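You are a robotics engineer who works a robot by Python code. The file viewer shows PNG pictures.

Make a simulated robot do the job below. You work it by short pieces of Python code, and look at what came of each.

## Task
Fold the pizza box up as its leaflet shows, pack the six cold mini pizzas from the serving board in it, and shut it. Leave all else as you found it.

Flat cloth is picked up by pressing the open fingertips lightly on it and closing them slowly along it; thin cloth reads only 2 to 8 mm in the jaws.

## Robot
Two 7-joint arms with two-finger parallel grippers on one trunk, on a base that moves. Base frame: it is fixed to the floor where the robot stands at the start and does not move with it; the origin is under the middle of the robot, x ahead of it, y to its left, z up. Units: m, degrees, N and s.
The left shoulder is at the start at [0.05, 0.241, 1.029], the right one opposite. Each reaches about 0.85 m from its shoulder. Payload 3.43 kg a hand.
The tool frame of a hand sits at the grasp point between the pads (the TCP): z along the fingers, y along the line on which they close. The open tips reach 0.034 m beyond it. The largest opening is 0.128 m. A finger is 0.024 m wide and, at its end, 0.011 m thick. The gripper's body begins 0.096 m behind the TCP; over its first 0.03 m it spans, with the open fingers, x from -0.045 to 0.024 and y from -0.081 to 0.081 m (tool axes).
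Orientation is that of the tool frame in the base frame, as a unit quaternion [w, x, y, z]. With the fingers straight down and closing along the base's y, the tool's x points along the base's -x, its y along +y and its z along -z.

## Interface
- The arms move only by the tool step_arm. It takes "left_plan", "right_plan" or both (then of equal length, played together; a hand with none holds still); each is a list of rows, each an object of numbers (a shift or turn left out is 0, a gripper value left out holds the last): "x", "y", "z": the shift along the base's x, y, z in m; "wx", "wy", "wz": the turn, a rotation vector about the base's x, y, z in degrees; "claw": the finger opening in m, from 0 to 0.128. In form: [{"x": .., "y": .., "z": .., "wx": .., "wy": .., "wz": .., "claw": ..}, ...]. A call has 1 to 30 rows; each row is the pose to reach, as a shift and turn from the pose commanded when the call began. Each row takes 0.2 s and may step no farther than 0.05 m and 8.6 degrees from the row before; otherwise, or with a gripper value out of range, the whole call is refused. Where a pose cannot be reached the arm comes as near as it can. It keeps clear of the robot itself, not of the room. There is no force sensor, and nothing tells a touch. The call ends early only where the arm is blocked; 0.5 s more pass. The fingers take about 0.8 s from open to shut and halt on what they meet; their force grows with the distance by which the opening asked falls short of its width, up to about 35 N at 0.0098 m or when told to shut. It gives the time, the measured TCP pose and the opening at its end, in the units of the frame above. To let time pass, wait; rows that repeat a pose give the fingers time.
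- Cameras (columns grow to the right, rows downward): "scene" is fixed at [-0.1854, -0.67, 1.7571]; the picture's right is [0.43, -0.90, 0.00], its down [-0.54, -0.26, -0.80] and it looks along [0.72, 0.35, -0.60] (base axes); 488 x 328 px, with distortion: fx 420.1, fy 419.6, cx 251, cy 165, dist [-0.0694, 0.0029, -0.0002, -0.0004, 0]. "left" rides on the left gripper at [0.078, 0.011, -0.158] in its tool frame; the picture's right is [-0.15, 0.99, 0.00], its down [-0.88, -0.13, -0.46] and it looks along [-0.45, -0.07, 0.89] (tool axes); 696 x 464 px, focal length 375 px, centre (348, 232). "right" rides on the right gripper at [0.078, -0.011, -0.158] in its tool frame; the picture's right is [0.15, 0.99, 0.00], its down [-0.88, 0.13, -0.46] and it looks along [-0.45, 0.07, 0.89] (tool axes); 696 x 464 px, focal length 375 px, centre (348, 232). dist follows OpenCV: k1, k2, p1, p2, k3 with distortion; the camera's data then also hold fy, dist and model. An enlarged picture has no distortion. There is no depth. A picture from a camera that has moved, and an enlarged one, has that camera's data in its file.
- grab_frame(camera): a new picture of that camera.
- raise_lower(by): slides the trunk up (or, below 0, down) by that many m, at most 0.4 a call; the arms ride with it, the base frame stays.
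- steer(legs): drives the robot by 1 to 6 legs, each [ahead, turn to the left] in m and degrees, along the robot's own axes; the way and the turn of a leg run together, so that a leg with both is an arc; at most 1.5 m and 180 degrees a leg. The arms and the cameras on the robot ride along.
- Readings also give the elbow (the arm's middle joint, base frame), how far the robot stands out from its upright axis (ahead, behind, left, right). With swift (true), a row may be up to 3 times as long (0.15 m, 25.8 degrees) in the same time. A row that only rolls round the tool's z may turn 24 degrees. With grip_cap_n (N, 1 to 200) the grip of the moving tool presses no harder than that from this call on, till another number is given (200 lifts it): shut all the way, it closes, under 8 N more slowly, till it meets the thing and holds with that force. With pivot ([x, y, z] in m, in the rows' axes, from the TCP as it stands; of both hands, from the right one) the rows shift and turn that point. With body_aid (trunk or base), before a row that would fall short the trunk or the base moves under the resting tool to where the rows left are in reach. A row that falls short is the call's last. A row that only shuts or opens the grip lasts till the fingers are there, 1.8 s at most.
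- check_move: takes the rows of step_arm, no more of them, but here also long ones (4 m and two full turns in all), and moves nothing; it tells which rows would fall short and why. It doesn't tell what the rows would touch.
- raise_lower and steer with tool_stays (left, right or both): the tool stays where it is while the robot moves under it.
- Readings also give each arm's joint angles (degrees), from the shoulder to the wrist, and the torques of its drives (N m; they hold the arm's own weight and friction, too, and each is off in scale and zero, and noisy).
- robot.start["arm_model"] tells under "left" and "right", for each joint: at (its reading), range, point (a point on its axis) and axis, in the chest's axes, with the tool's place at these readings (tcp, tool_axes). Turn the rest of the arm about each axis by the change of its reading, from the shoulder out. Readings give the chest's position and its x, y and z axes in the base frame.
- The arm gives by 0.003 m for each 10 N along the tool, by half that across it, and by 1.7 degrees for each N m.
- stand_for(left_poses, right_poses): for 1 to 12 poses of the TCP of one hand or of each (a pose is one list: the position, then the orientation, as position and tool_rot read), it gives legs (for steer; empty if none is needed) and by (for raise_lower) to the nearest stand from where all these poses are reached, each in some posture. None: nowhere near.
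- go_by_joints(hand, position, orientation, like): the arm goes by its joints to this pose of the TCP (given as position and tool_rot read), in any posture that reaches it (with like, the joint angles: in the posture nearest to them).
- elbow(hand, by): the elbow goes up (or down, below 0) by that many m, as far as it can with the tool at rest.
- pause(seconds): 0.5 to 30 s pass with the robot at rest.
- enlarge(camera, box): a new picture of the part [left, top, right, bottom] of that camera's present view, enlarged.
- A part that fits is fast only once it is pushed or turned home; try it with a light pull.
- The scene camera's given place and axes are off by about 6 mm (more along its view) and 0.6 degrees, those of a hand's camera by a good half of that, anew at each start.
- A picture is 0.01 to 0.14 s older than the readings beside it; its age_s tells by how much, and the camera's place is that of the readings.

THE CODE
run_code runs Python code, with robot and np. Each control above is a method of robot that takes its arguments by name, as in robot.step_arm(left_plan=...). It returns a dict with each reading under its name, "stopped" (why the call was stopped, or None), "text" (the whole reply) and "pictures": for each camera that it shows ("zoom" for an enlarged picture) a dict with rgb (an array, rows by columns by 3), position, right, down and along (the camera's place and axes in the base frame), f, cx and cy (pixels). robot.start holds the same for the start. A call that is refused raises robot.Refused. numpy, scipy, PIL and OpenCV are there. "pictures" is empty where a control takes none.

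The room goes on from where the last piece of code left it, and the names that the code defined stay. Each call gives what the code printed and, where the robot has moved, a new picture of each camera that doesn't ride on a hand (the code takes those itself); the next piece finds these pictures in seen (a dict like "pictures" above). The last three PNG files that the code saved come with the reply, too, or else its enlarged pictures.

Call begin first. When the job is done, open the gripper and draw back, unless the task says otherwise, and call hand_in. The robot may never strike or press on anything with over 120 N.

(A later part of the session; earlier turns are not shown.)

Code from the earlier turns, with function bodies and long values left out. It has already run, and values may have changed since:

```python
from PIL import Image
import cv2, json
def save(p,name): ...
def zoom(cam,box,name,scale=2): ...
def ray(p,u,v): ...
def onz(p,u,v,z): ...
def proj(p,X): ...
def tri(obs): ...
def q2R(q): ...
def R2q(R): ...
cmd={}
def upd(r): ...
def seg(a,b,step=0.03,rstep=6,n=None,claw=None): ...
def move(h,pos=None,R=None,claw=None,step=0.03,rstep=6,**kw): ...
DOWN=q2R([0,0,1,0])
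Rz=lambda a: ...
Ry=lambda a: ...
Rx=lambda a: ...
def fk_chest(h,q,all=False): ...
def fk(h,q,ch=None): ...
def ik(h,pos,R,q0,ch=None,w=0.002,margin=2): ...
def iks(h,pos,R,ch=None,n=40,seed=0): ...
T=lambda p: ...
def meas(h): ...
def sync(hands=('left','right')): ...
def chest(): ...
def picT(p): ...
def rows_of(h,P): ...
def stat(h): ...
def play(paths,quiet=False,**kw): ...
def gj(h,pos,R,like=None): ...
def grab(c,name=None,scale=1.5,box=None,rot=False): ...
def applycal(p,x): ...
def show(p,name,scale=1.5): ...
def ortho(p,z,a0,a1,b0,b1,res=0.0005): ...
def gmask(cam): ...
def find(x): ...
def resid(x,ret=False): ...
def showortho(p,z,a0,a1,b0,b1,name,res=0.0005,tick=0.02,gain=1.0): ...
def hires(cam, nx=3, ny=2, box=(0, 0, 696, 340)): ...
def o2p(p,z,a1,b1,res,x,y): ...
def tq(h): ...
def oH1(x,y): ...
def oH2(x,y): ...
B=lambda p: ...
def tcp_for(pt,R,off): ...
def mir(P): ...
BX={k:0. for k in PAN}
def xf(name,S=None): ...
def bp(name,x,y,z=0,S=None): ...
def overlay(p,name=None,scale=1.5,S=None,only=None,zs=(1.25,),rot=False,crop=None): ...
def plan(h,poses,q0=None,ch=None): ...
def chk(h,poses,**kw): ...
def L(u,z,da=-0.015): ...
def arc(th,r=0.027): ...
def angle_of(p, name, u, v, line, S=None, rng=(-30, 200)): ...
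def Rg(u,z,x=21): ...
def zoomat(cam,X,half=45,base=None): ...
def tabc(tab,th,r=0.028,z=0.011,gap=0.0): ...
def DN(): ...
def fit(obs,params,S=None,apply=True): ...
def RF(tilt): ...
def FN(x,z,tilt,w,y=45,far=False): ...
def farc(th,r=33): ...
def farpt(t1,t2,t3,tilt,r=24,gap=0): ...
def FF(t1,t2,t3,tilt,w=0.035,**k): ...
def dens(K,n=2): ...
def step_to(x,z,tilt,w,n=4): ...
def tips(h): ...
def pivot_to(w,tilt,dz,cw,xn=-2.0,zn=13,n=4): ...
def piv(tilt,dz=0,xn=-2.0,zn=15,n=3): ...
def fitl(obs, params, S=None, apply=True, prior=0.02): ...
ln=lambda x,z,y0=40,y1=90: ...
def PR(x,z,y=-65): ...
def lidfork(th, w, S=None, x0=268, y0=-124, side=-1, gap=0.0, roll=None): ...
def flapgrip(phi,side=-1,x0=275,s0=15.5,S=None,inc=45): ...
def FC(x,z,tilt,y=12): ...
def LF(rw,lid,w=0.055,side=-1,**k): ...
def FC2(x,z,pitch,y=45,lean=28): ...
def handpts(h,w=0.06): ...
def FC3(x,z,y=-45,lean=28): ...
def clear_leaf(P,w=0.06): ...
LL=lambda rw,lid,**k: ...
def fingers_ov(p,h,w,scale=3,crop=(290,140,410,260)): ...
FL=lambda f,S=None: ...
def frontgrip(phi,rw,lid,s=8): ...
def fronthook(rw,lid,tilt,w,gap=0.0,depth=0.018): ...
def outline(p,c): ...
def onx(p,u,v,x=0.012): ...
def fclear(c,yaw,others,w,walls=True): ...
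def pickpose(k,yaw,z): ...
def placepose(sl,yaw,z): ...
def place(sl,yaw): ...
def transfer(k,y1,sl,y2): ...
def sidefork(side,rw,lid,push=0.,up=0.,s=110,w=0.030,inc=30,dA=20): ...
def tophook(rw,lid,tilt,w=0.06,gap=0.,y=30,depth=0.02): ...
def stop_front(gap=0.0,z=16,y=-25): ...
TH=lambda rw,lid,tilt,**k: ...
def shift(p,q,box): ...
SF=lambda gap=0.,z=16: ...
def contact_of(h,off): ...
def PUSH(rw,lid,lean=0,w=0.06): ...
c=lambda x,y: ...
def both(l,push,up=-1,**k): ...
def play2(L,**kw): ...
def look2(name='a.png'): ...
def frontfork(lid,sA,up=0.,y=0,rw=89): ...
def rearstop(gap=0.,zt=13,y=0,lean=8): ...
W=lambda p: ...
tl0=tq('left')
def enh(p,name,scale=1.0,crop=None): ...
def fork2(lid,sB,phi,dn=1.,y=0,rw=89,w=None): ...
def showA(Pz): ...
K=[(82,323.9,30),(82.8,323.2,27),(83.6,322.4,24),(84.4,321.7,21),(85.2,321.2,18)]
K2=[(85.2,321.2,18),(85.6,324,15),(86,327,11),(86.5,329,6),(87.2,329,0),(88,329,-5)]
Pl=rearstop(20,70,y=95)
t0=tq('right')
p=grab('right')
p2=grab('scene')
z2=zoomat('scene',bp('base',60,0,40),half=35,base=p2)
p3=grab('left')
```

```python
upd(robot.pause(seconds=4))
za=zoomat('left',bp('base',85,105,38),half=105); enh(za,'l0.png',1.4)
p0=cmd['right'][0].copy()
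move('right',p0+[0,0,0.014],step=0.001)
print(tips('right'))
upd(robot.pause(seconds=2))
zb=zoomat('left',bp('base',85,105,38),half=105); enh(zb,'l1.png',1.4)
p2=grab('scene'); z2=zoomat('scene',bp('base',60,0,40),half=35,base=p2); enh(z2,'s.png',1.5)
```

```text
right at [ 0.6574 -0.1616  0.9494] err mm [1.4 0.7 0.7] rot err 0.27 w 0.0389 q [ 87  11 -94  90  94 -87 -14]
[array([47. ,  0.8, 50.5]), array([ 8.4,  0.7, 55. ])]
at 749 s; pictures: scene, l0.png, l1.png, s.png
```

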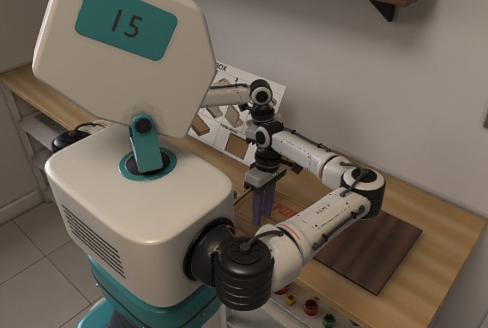

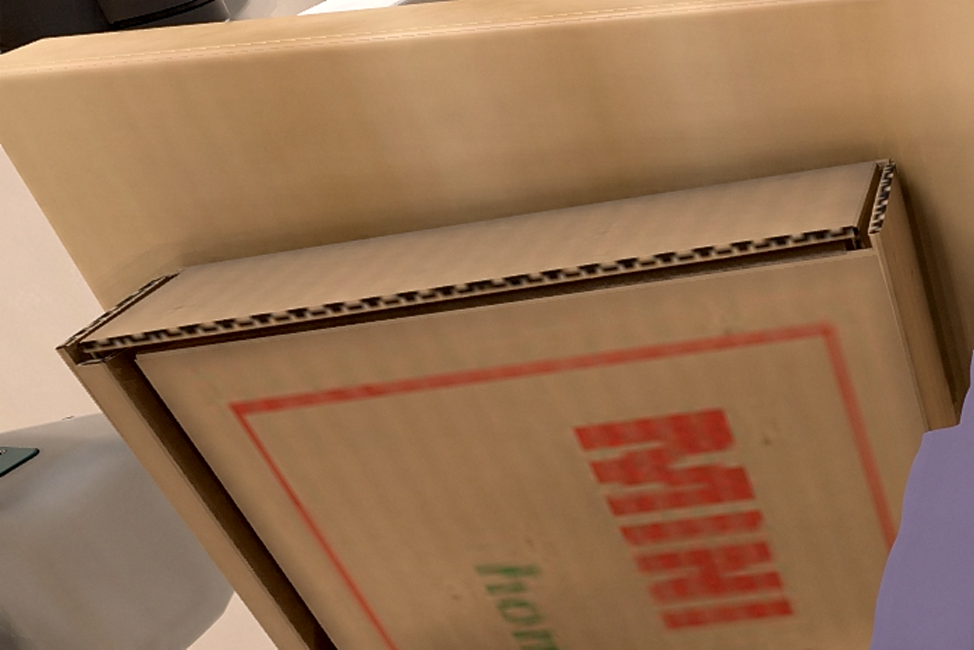

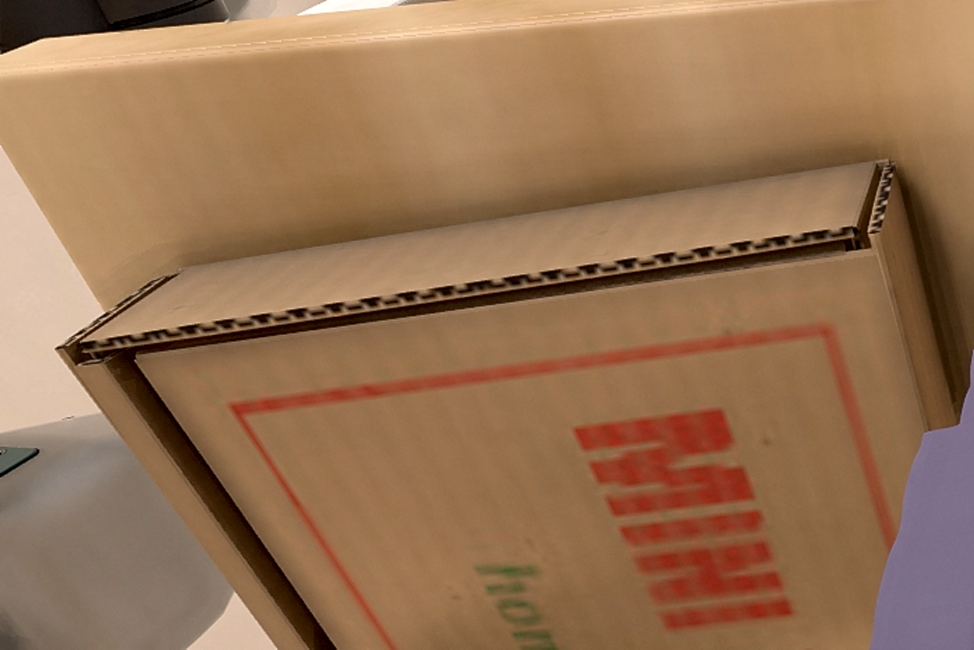

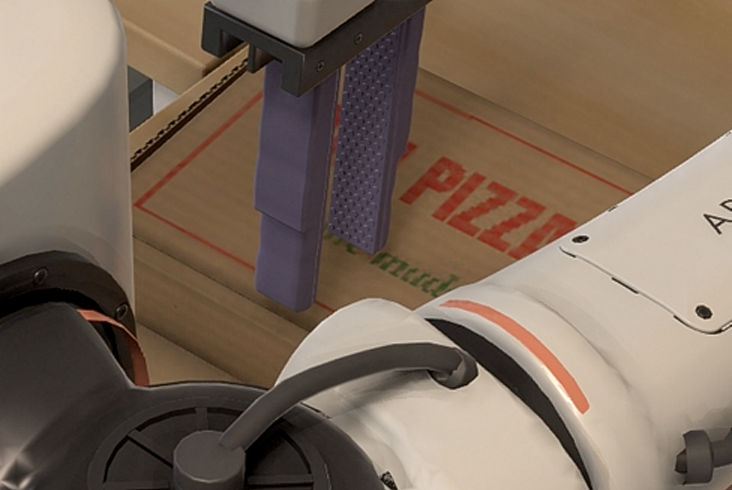

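```python
move('right',cmd['right'][0]+[-0.015,-0.03,0.07],step=0.02)
pr=grab('right'); enh(pr,'r.png',1.6)
pl=grab('left'); 
S=dict(BX); S.update(lid=91,lF=85,lL=88,lR=88)
overlay(zb,'l1.png',scale=1.5,S=S,only=['lid','rw','sL','f1','f2'],zs=(-1.25,))
```

```text
right at [ 0.6441 -0.1937  1.0201] err mm [ 3.1 -1.5  1.4] rot err 0.24 w 0.0389 q [ 93  18 -89  98 100 -93 -12]
at 751 s; pictures: scene, r.png, l1.png
```

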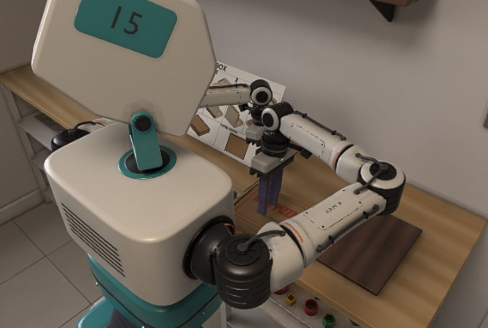

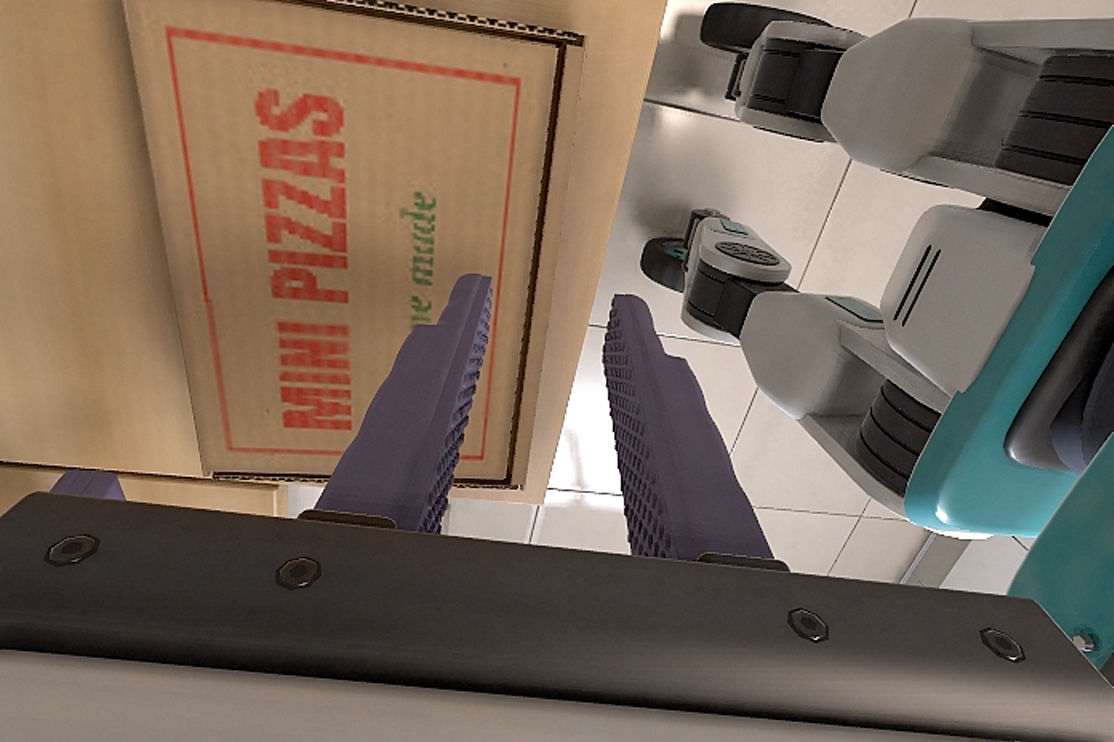

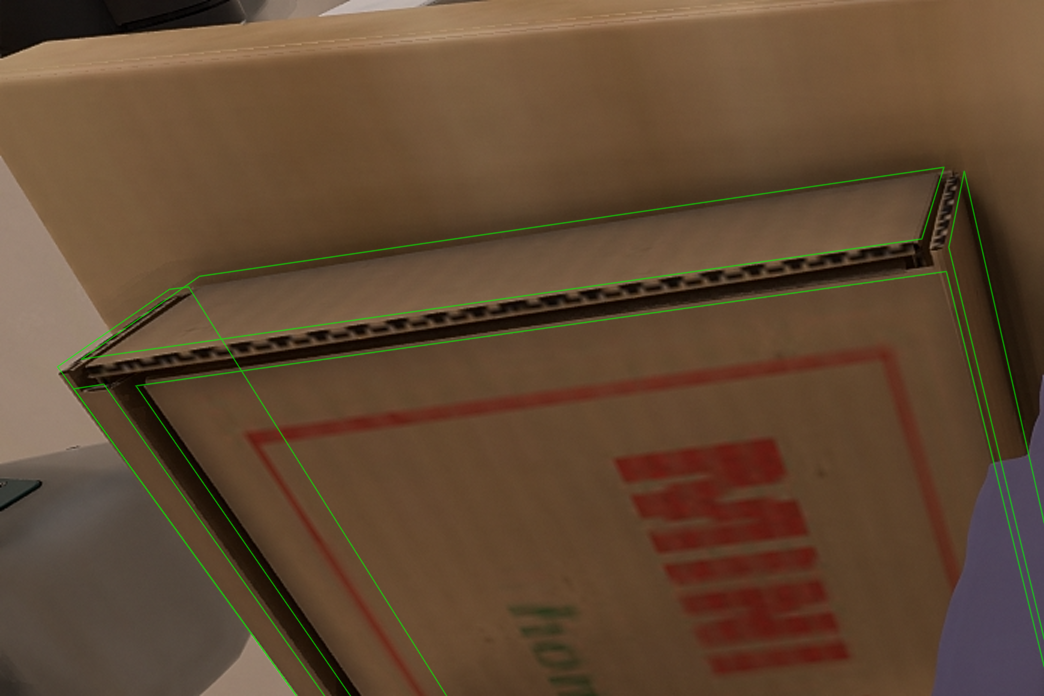

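```python
move('left',cmd['left'][0]+[-0.03,0.02,0.10],step=0.03)
Rr=Rz(BX['yaw'])*Rx(15)*Rz(90)*DOWN
Pr=(np.array([0.70,-0.30,1.02]),Rr)
print(np.round(Rr.as_matrix(),2))
chk('right',[Pr])
```

```text
left at [ 0.7891 -0.0321  1.0687] err mm [-0.7  1.1  2.2] rot err 0.29 w 0.0 q [ 90  29 -76  77  92 -97 -38]
[[ 0.05 -1.   -0.01]
 [-0.96 -0.05  0.26]
 [-0.26  0.   -0.97]]
every row is in reach
at 752 s; pictures: scene
```

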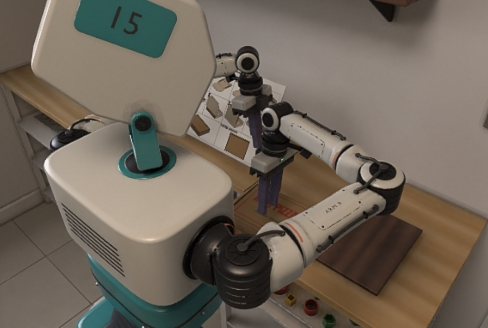

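```python
Pr=(np.array([0.70,-0.32,1.0]),Rr)
move('right',*Pr,claw=0.128)
upd(robot.pause(seconds=1))
pr=grab('right'); enh(pr,'r.png',1.5)
zr=zoomat('right',bp('base',85,-100,30),half=110,base=pr); enh(zr,'rz.png',1.5)
pl=grab('left'); enh(pl,'l.png',1.5)
```

```text
right at [ 0.6996 -0.3219  0.9998] err mm [-0.4 -1.9 -0.2] rot err 0.33 w 0.1279 q [ 86  47 -85 105  97 -81 -36]
at 754 s; pictures: scene, r.png, rz.png, l.png
```

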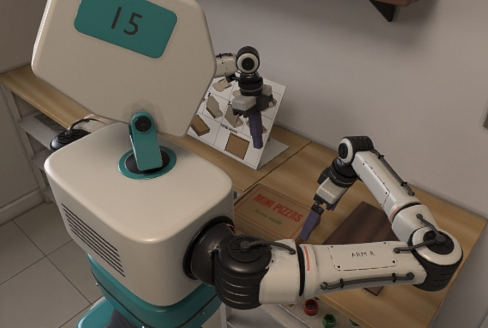

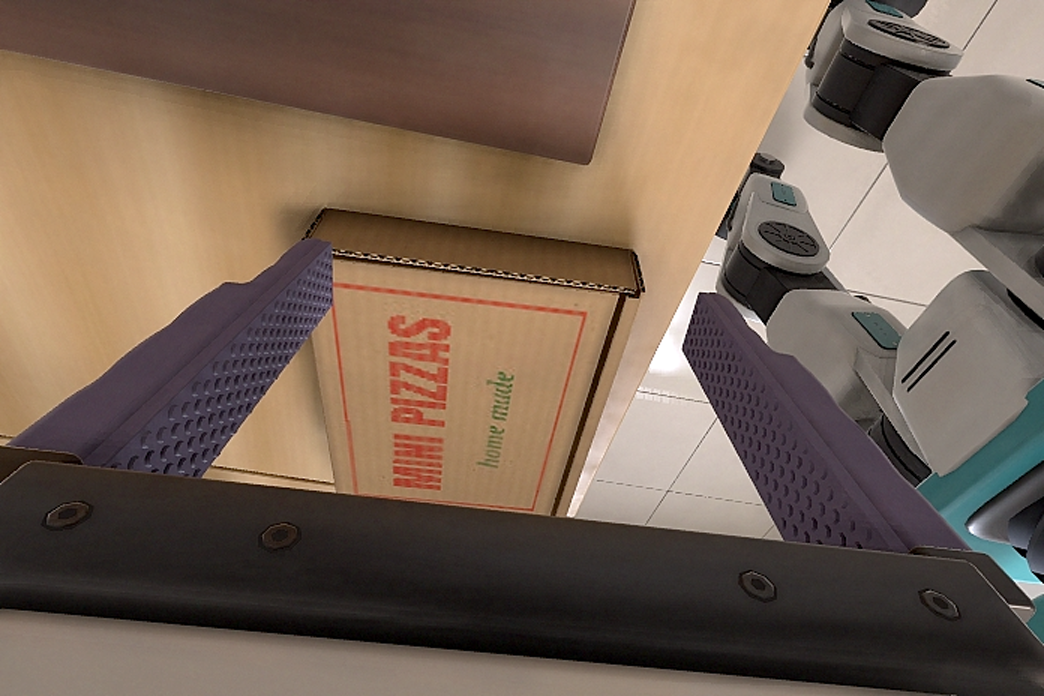

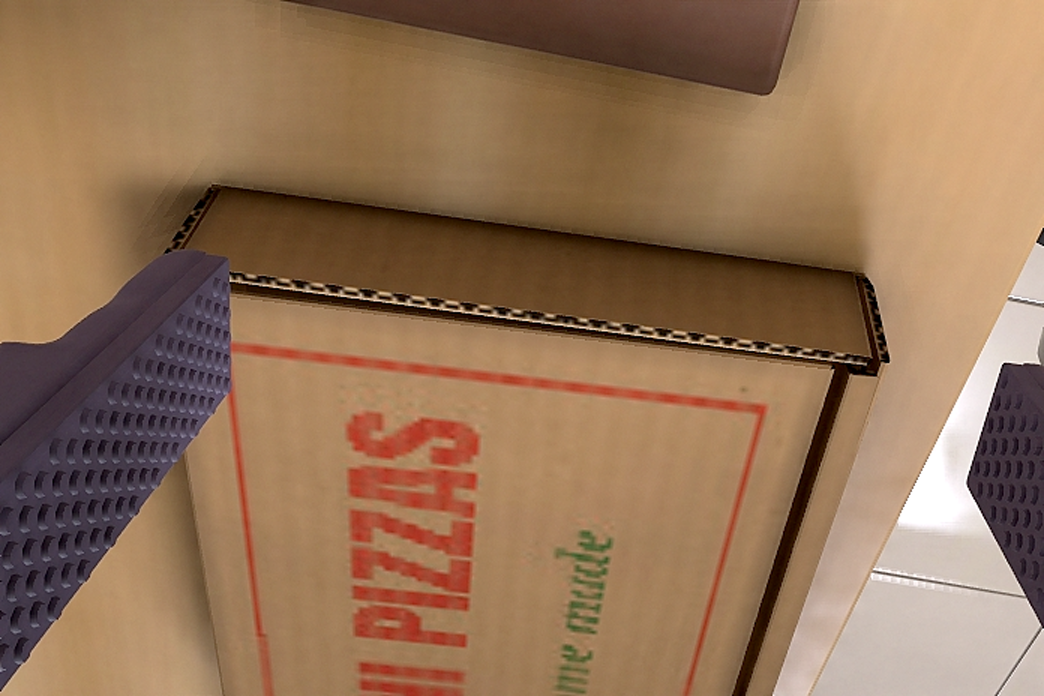

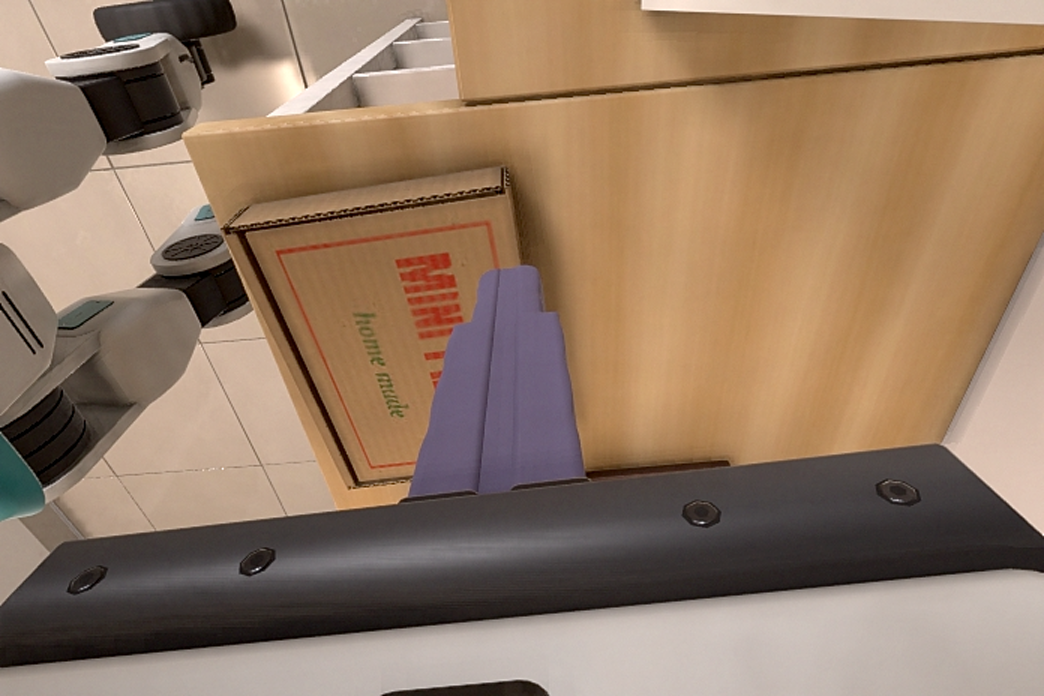

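```python
Rb,tb=xf('base')
for n,ul,ur in (('front-left',(277,251),(535,509)),('front-right',(370,469),(585,313))):
    X,e=tri([(pl,ul[0]/1.5,ul[1]/1.5),(pr,ur[0]/1.5,ur[1]/1.5)]); print(n,np.round(1000*Rb.T@(X-tb),1),np.round(np.array(e)*1000,1))
for n,ul,ur in (('front wall top, right end',(348,487),(641,296)),):
    X,e=tri([(pl,ul[0]/1.5,ul[1]/1.5),(pr,ur[0]/1.5,ur[1]/1.5)]); print(n,np.round(1000*Rb.T@(X-tb),1),np.round(np.array(e)*1000,1))
move('left',cmd['left'][0]+[-0.05,0.0,0.03],claw=0.128)
za=zoomat('right',bp('base',20,-100,30),half=45); 
upd(robot.pause(seconds=30))
zb=zoomat('right',bp('base',20,-100,30),half=45)
im=np.hstack([za['rgb'],zb['rgb']]); enh({'rgb':im},'cmp.png',1.0)
pl=grab('left'); enh(pl,'l.png',1.5)
```

```text
front-left [22.1 94.6 33.5] [1.3 1.3]
front-right [ 24.5 -97.   36.4] [0.1 0.1]
front wall top, right end [   0.3 -113.6   37.5] [0.7 0.7]
left at [ 0.7396 -0.0308  1.0984] err mm [-0.2  2.3  1.9] rot err 0.42 w 0.1282 q [  93   34  -75   90   96 -100  -30]
at 786 s; pictures: scene, cmp.png, l.png
```

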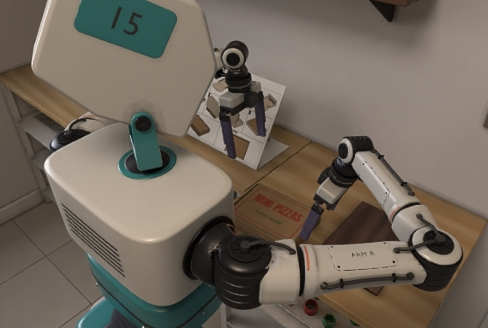

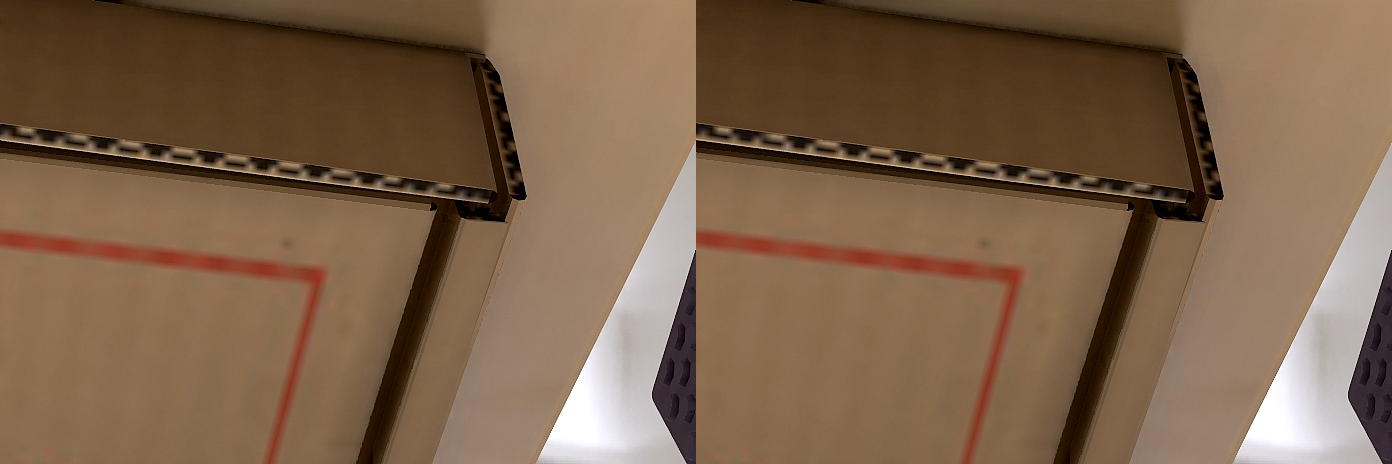

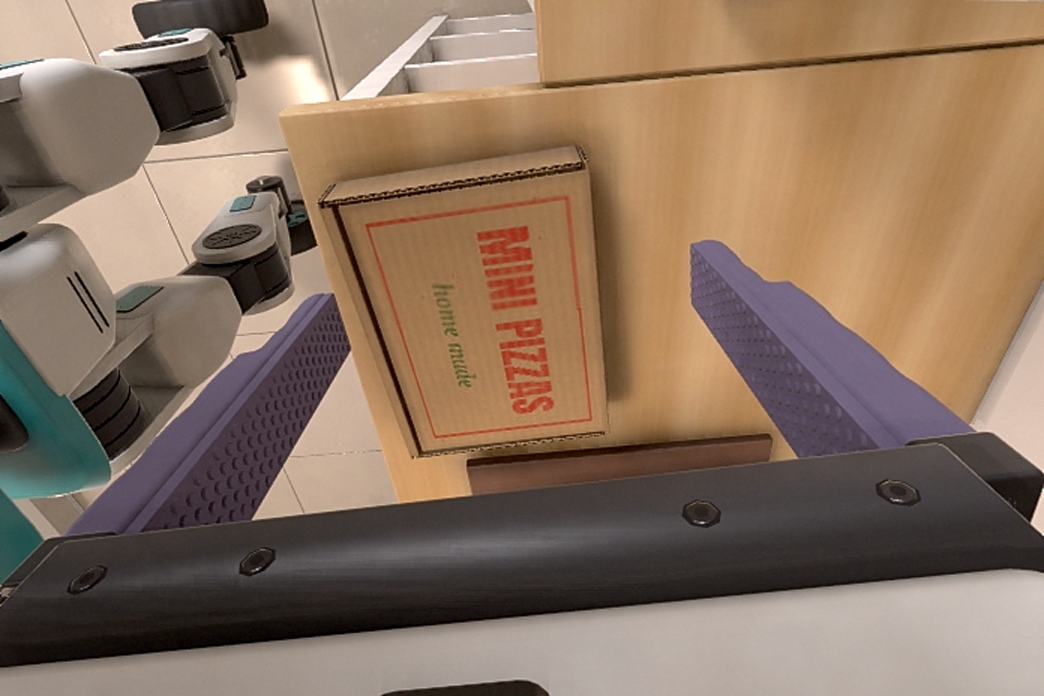

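```python
move('right',np.array([0.68,-0.38,1.11]))
move('left',np.array([0.70,0.0,1.12]))
ps=grab('scene')
s0=robot.start['pictures']['scene']['rgb']
im=np.vstack([s0[60:328,150:488],ps['rgb'][60:328,150:488]]); Image.fromarray(cv2.resize(im,None,fx=2.2,fy=2.2,interpolation=cv2.INTER_CUBIC)).save('cmp.png')
z=zoomat('scene',bp('base',85,0,30),half=45,base=ps); enh(z,'s.png',1.6)
pr=grab('right'); enh(pr,'r.png',1.4)
```

```text
right at [ 0.6817 -0.38    1.1114] err mm [ 1.7 -0.   1.4] rot err 0.22 w 0.1279 q [ 98  55 -78 105 109 -94 -39]
left at [ 0.6979 -0.0004  1.1207] err mm [-2.1 -0.4  0.7] rot err 0.54 w 0.1282 q [  96   42  -73  100  101 -102  -27]
at 788 s; pictures: scene, cmp.png, s.png, r.png
```

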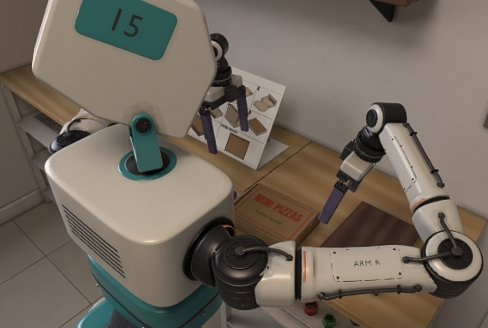

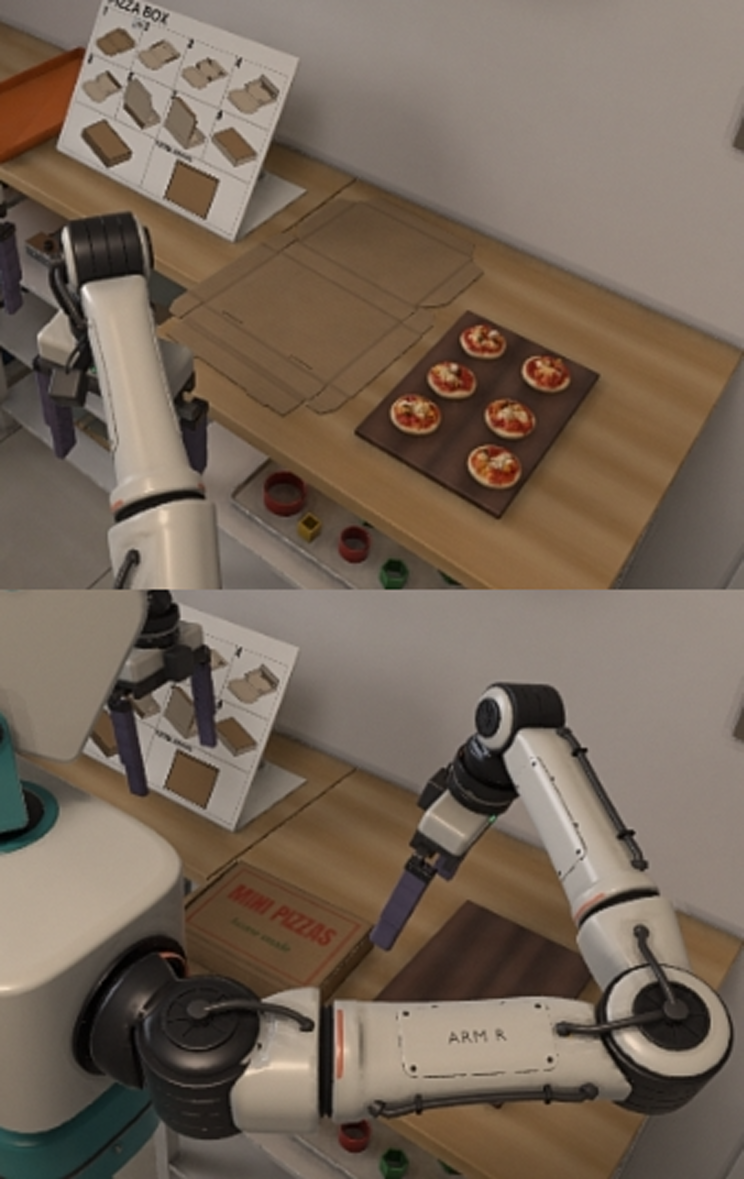

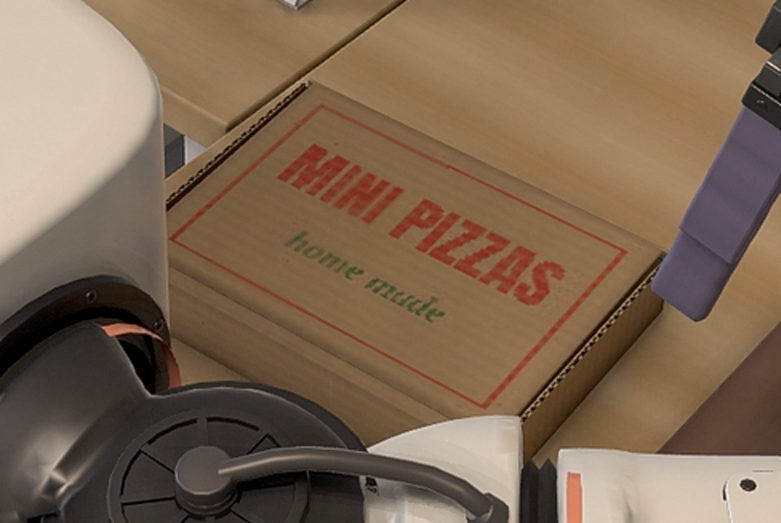

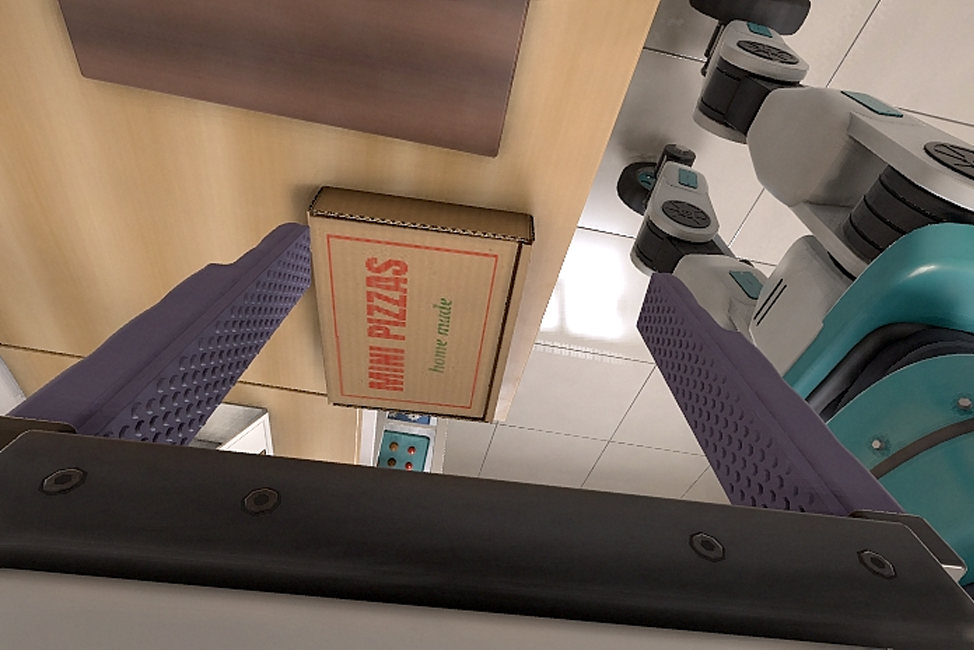

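Request:
hand_in()

```text
Handed in.
```

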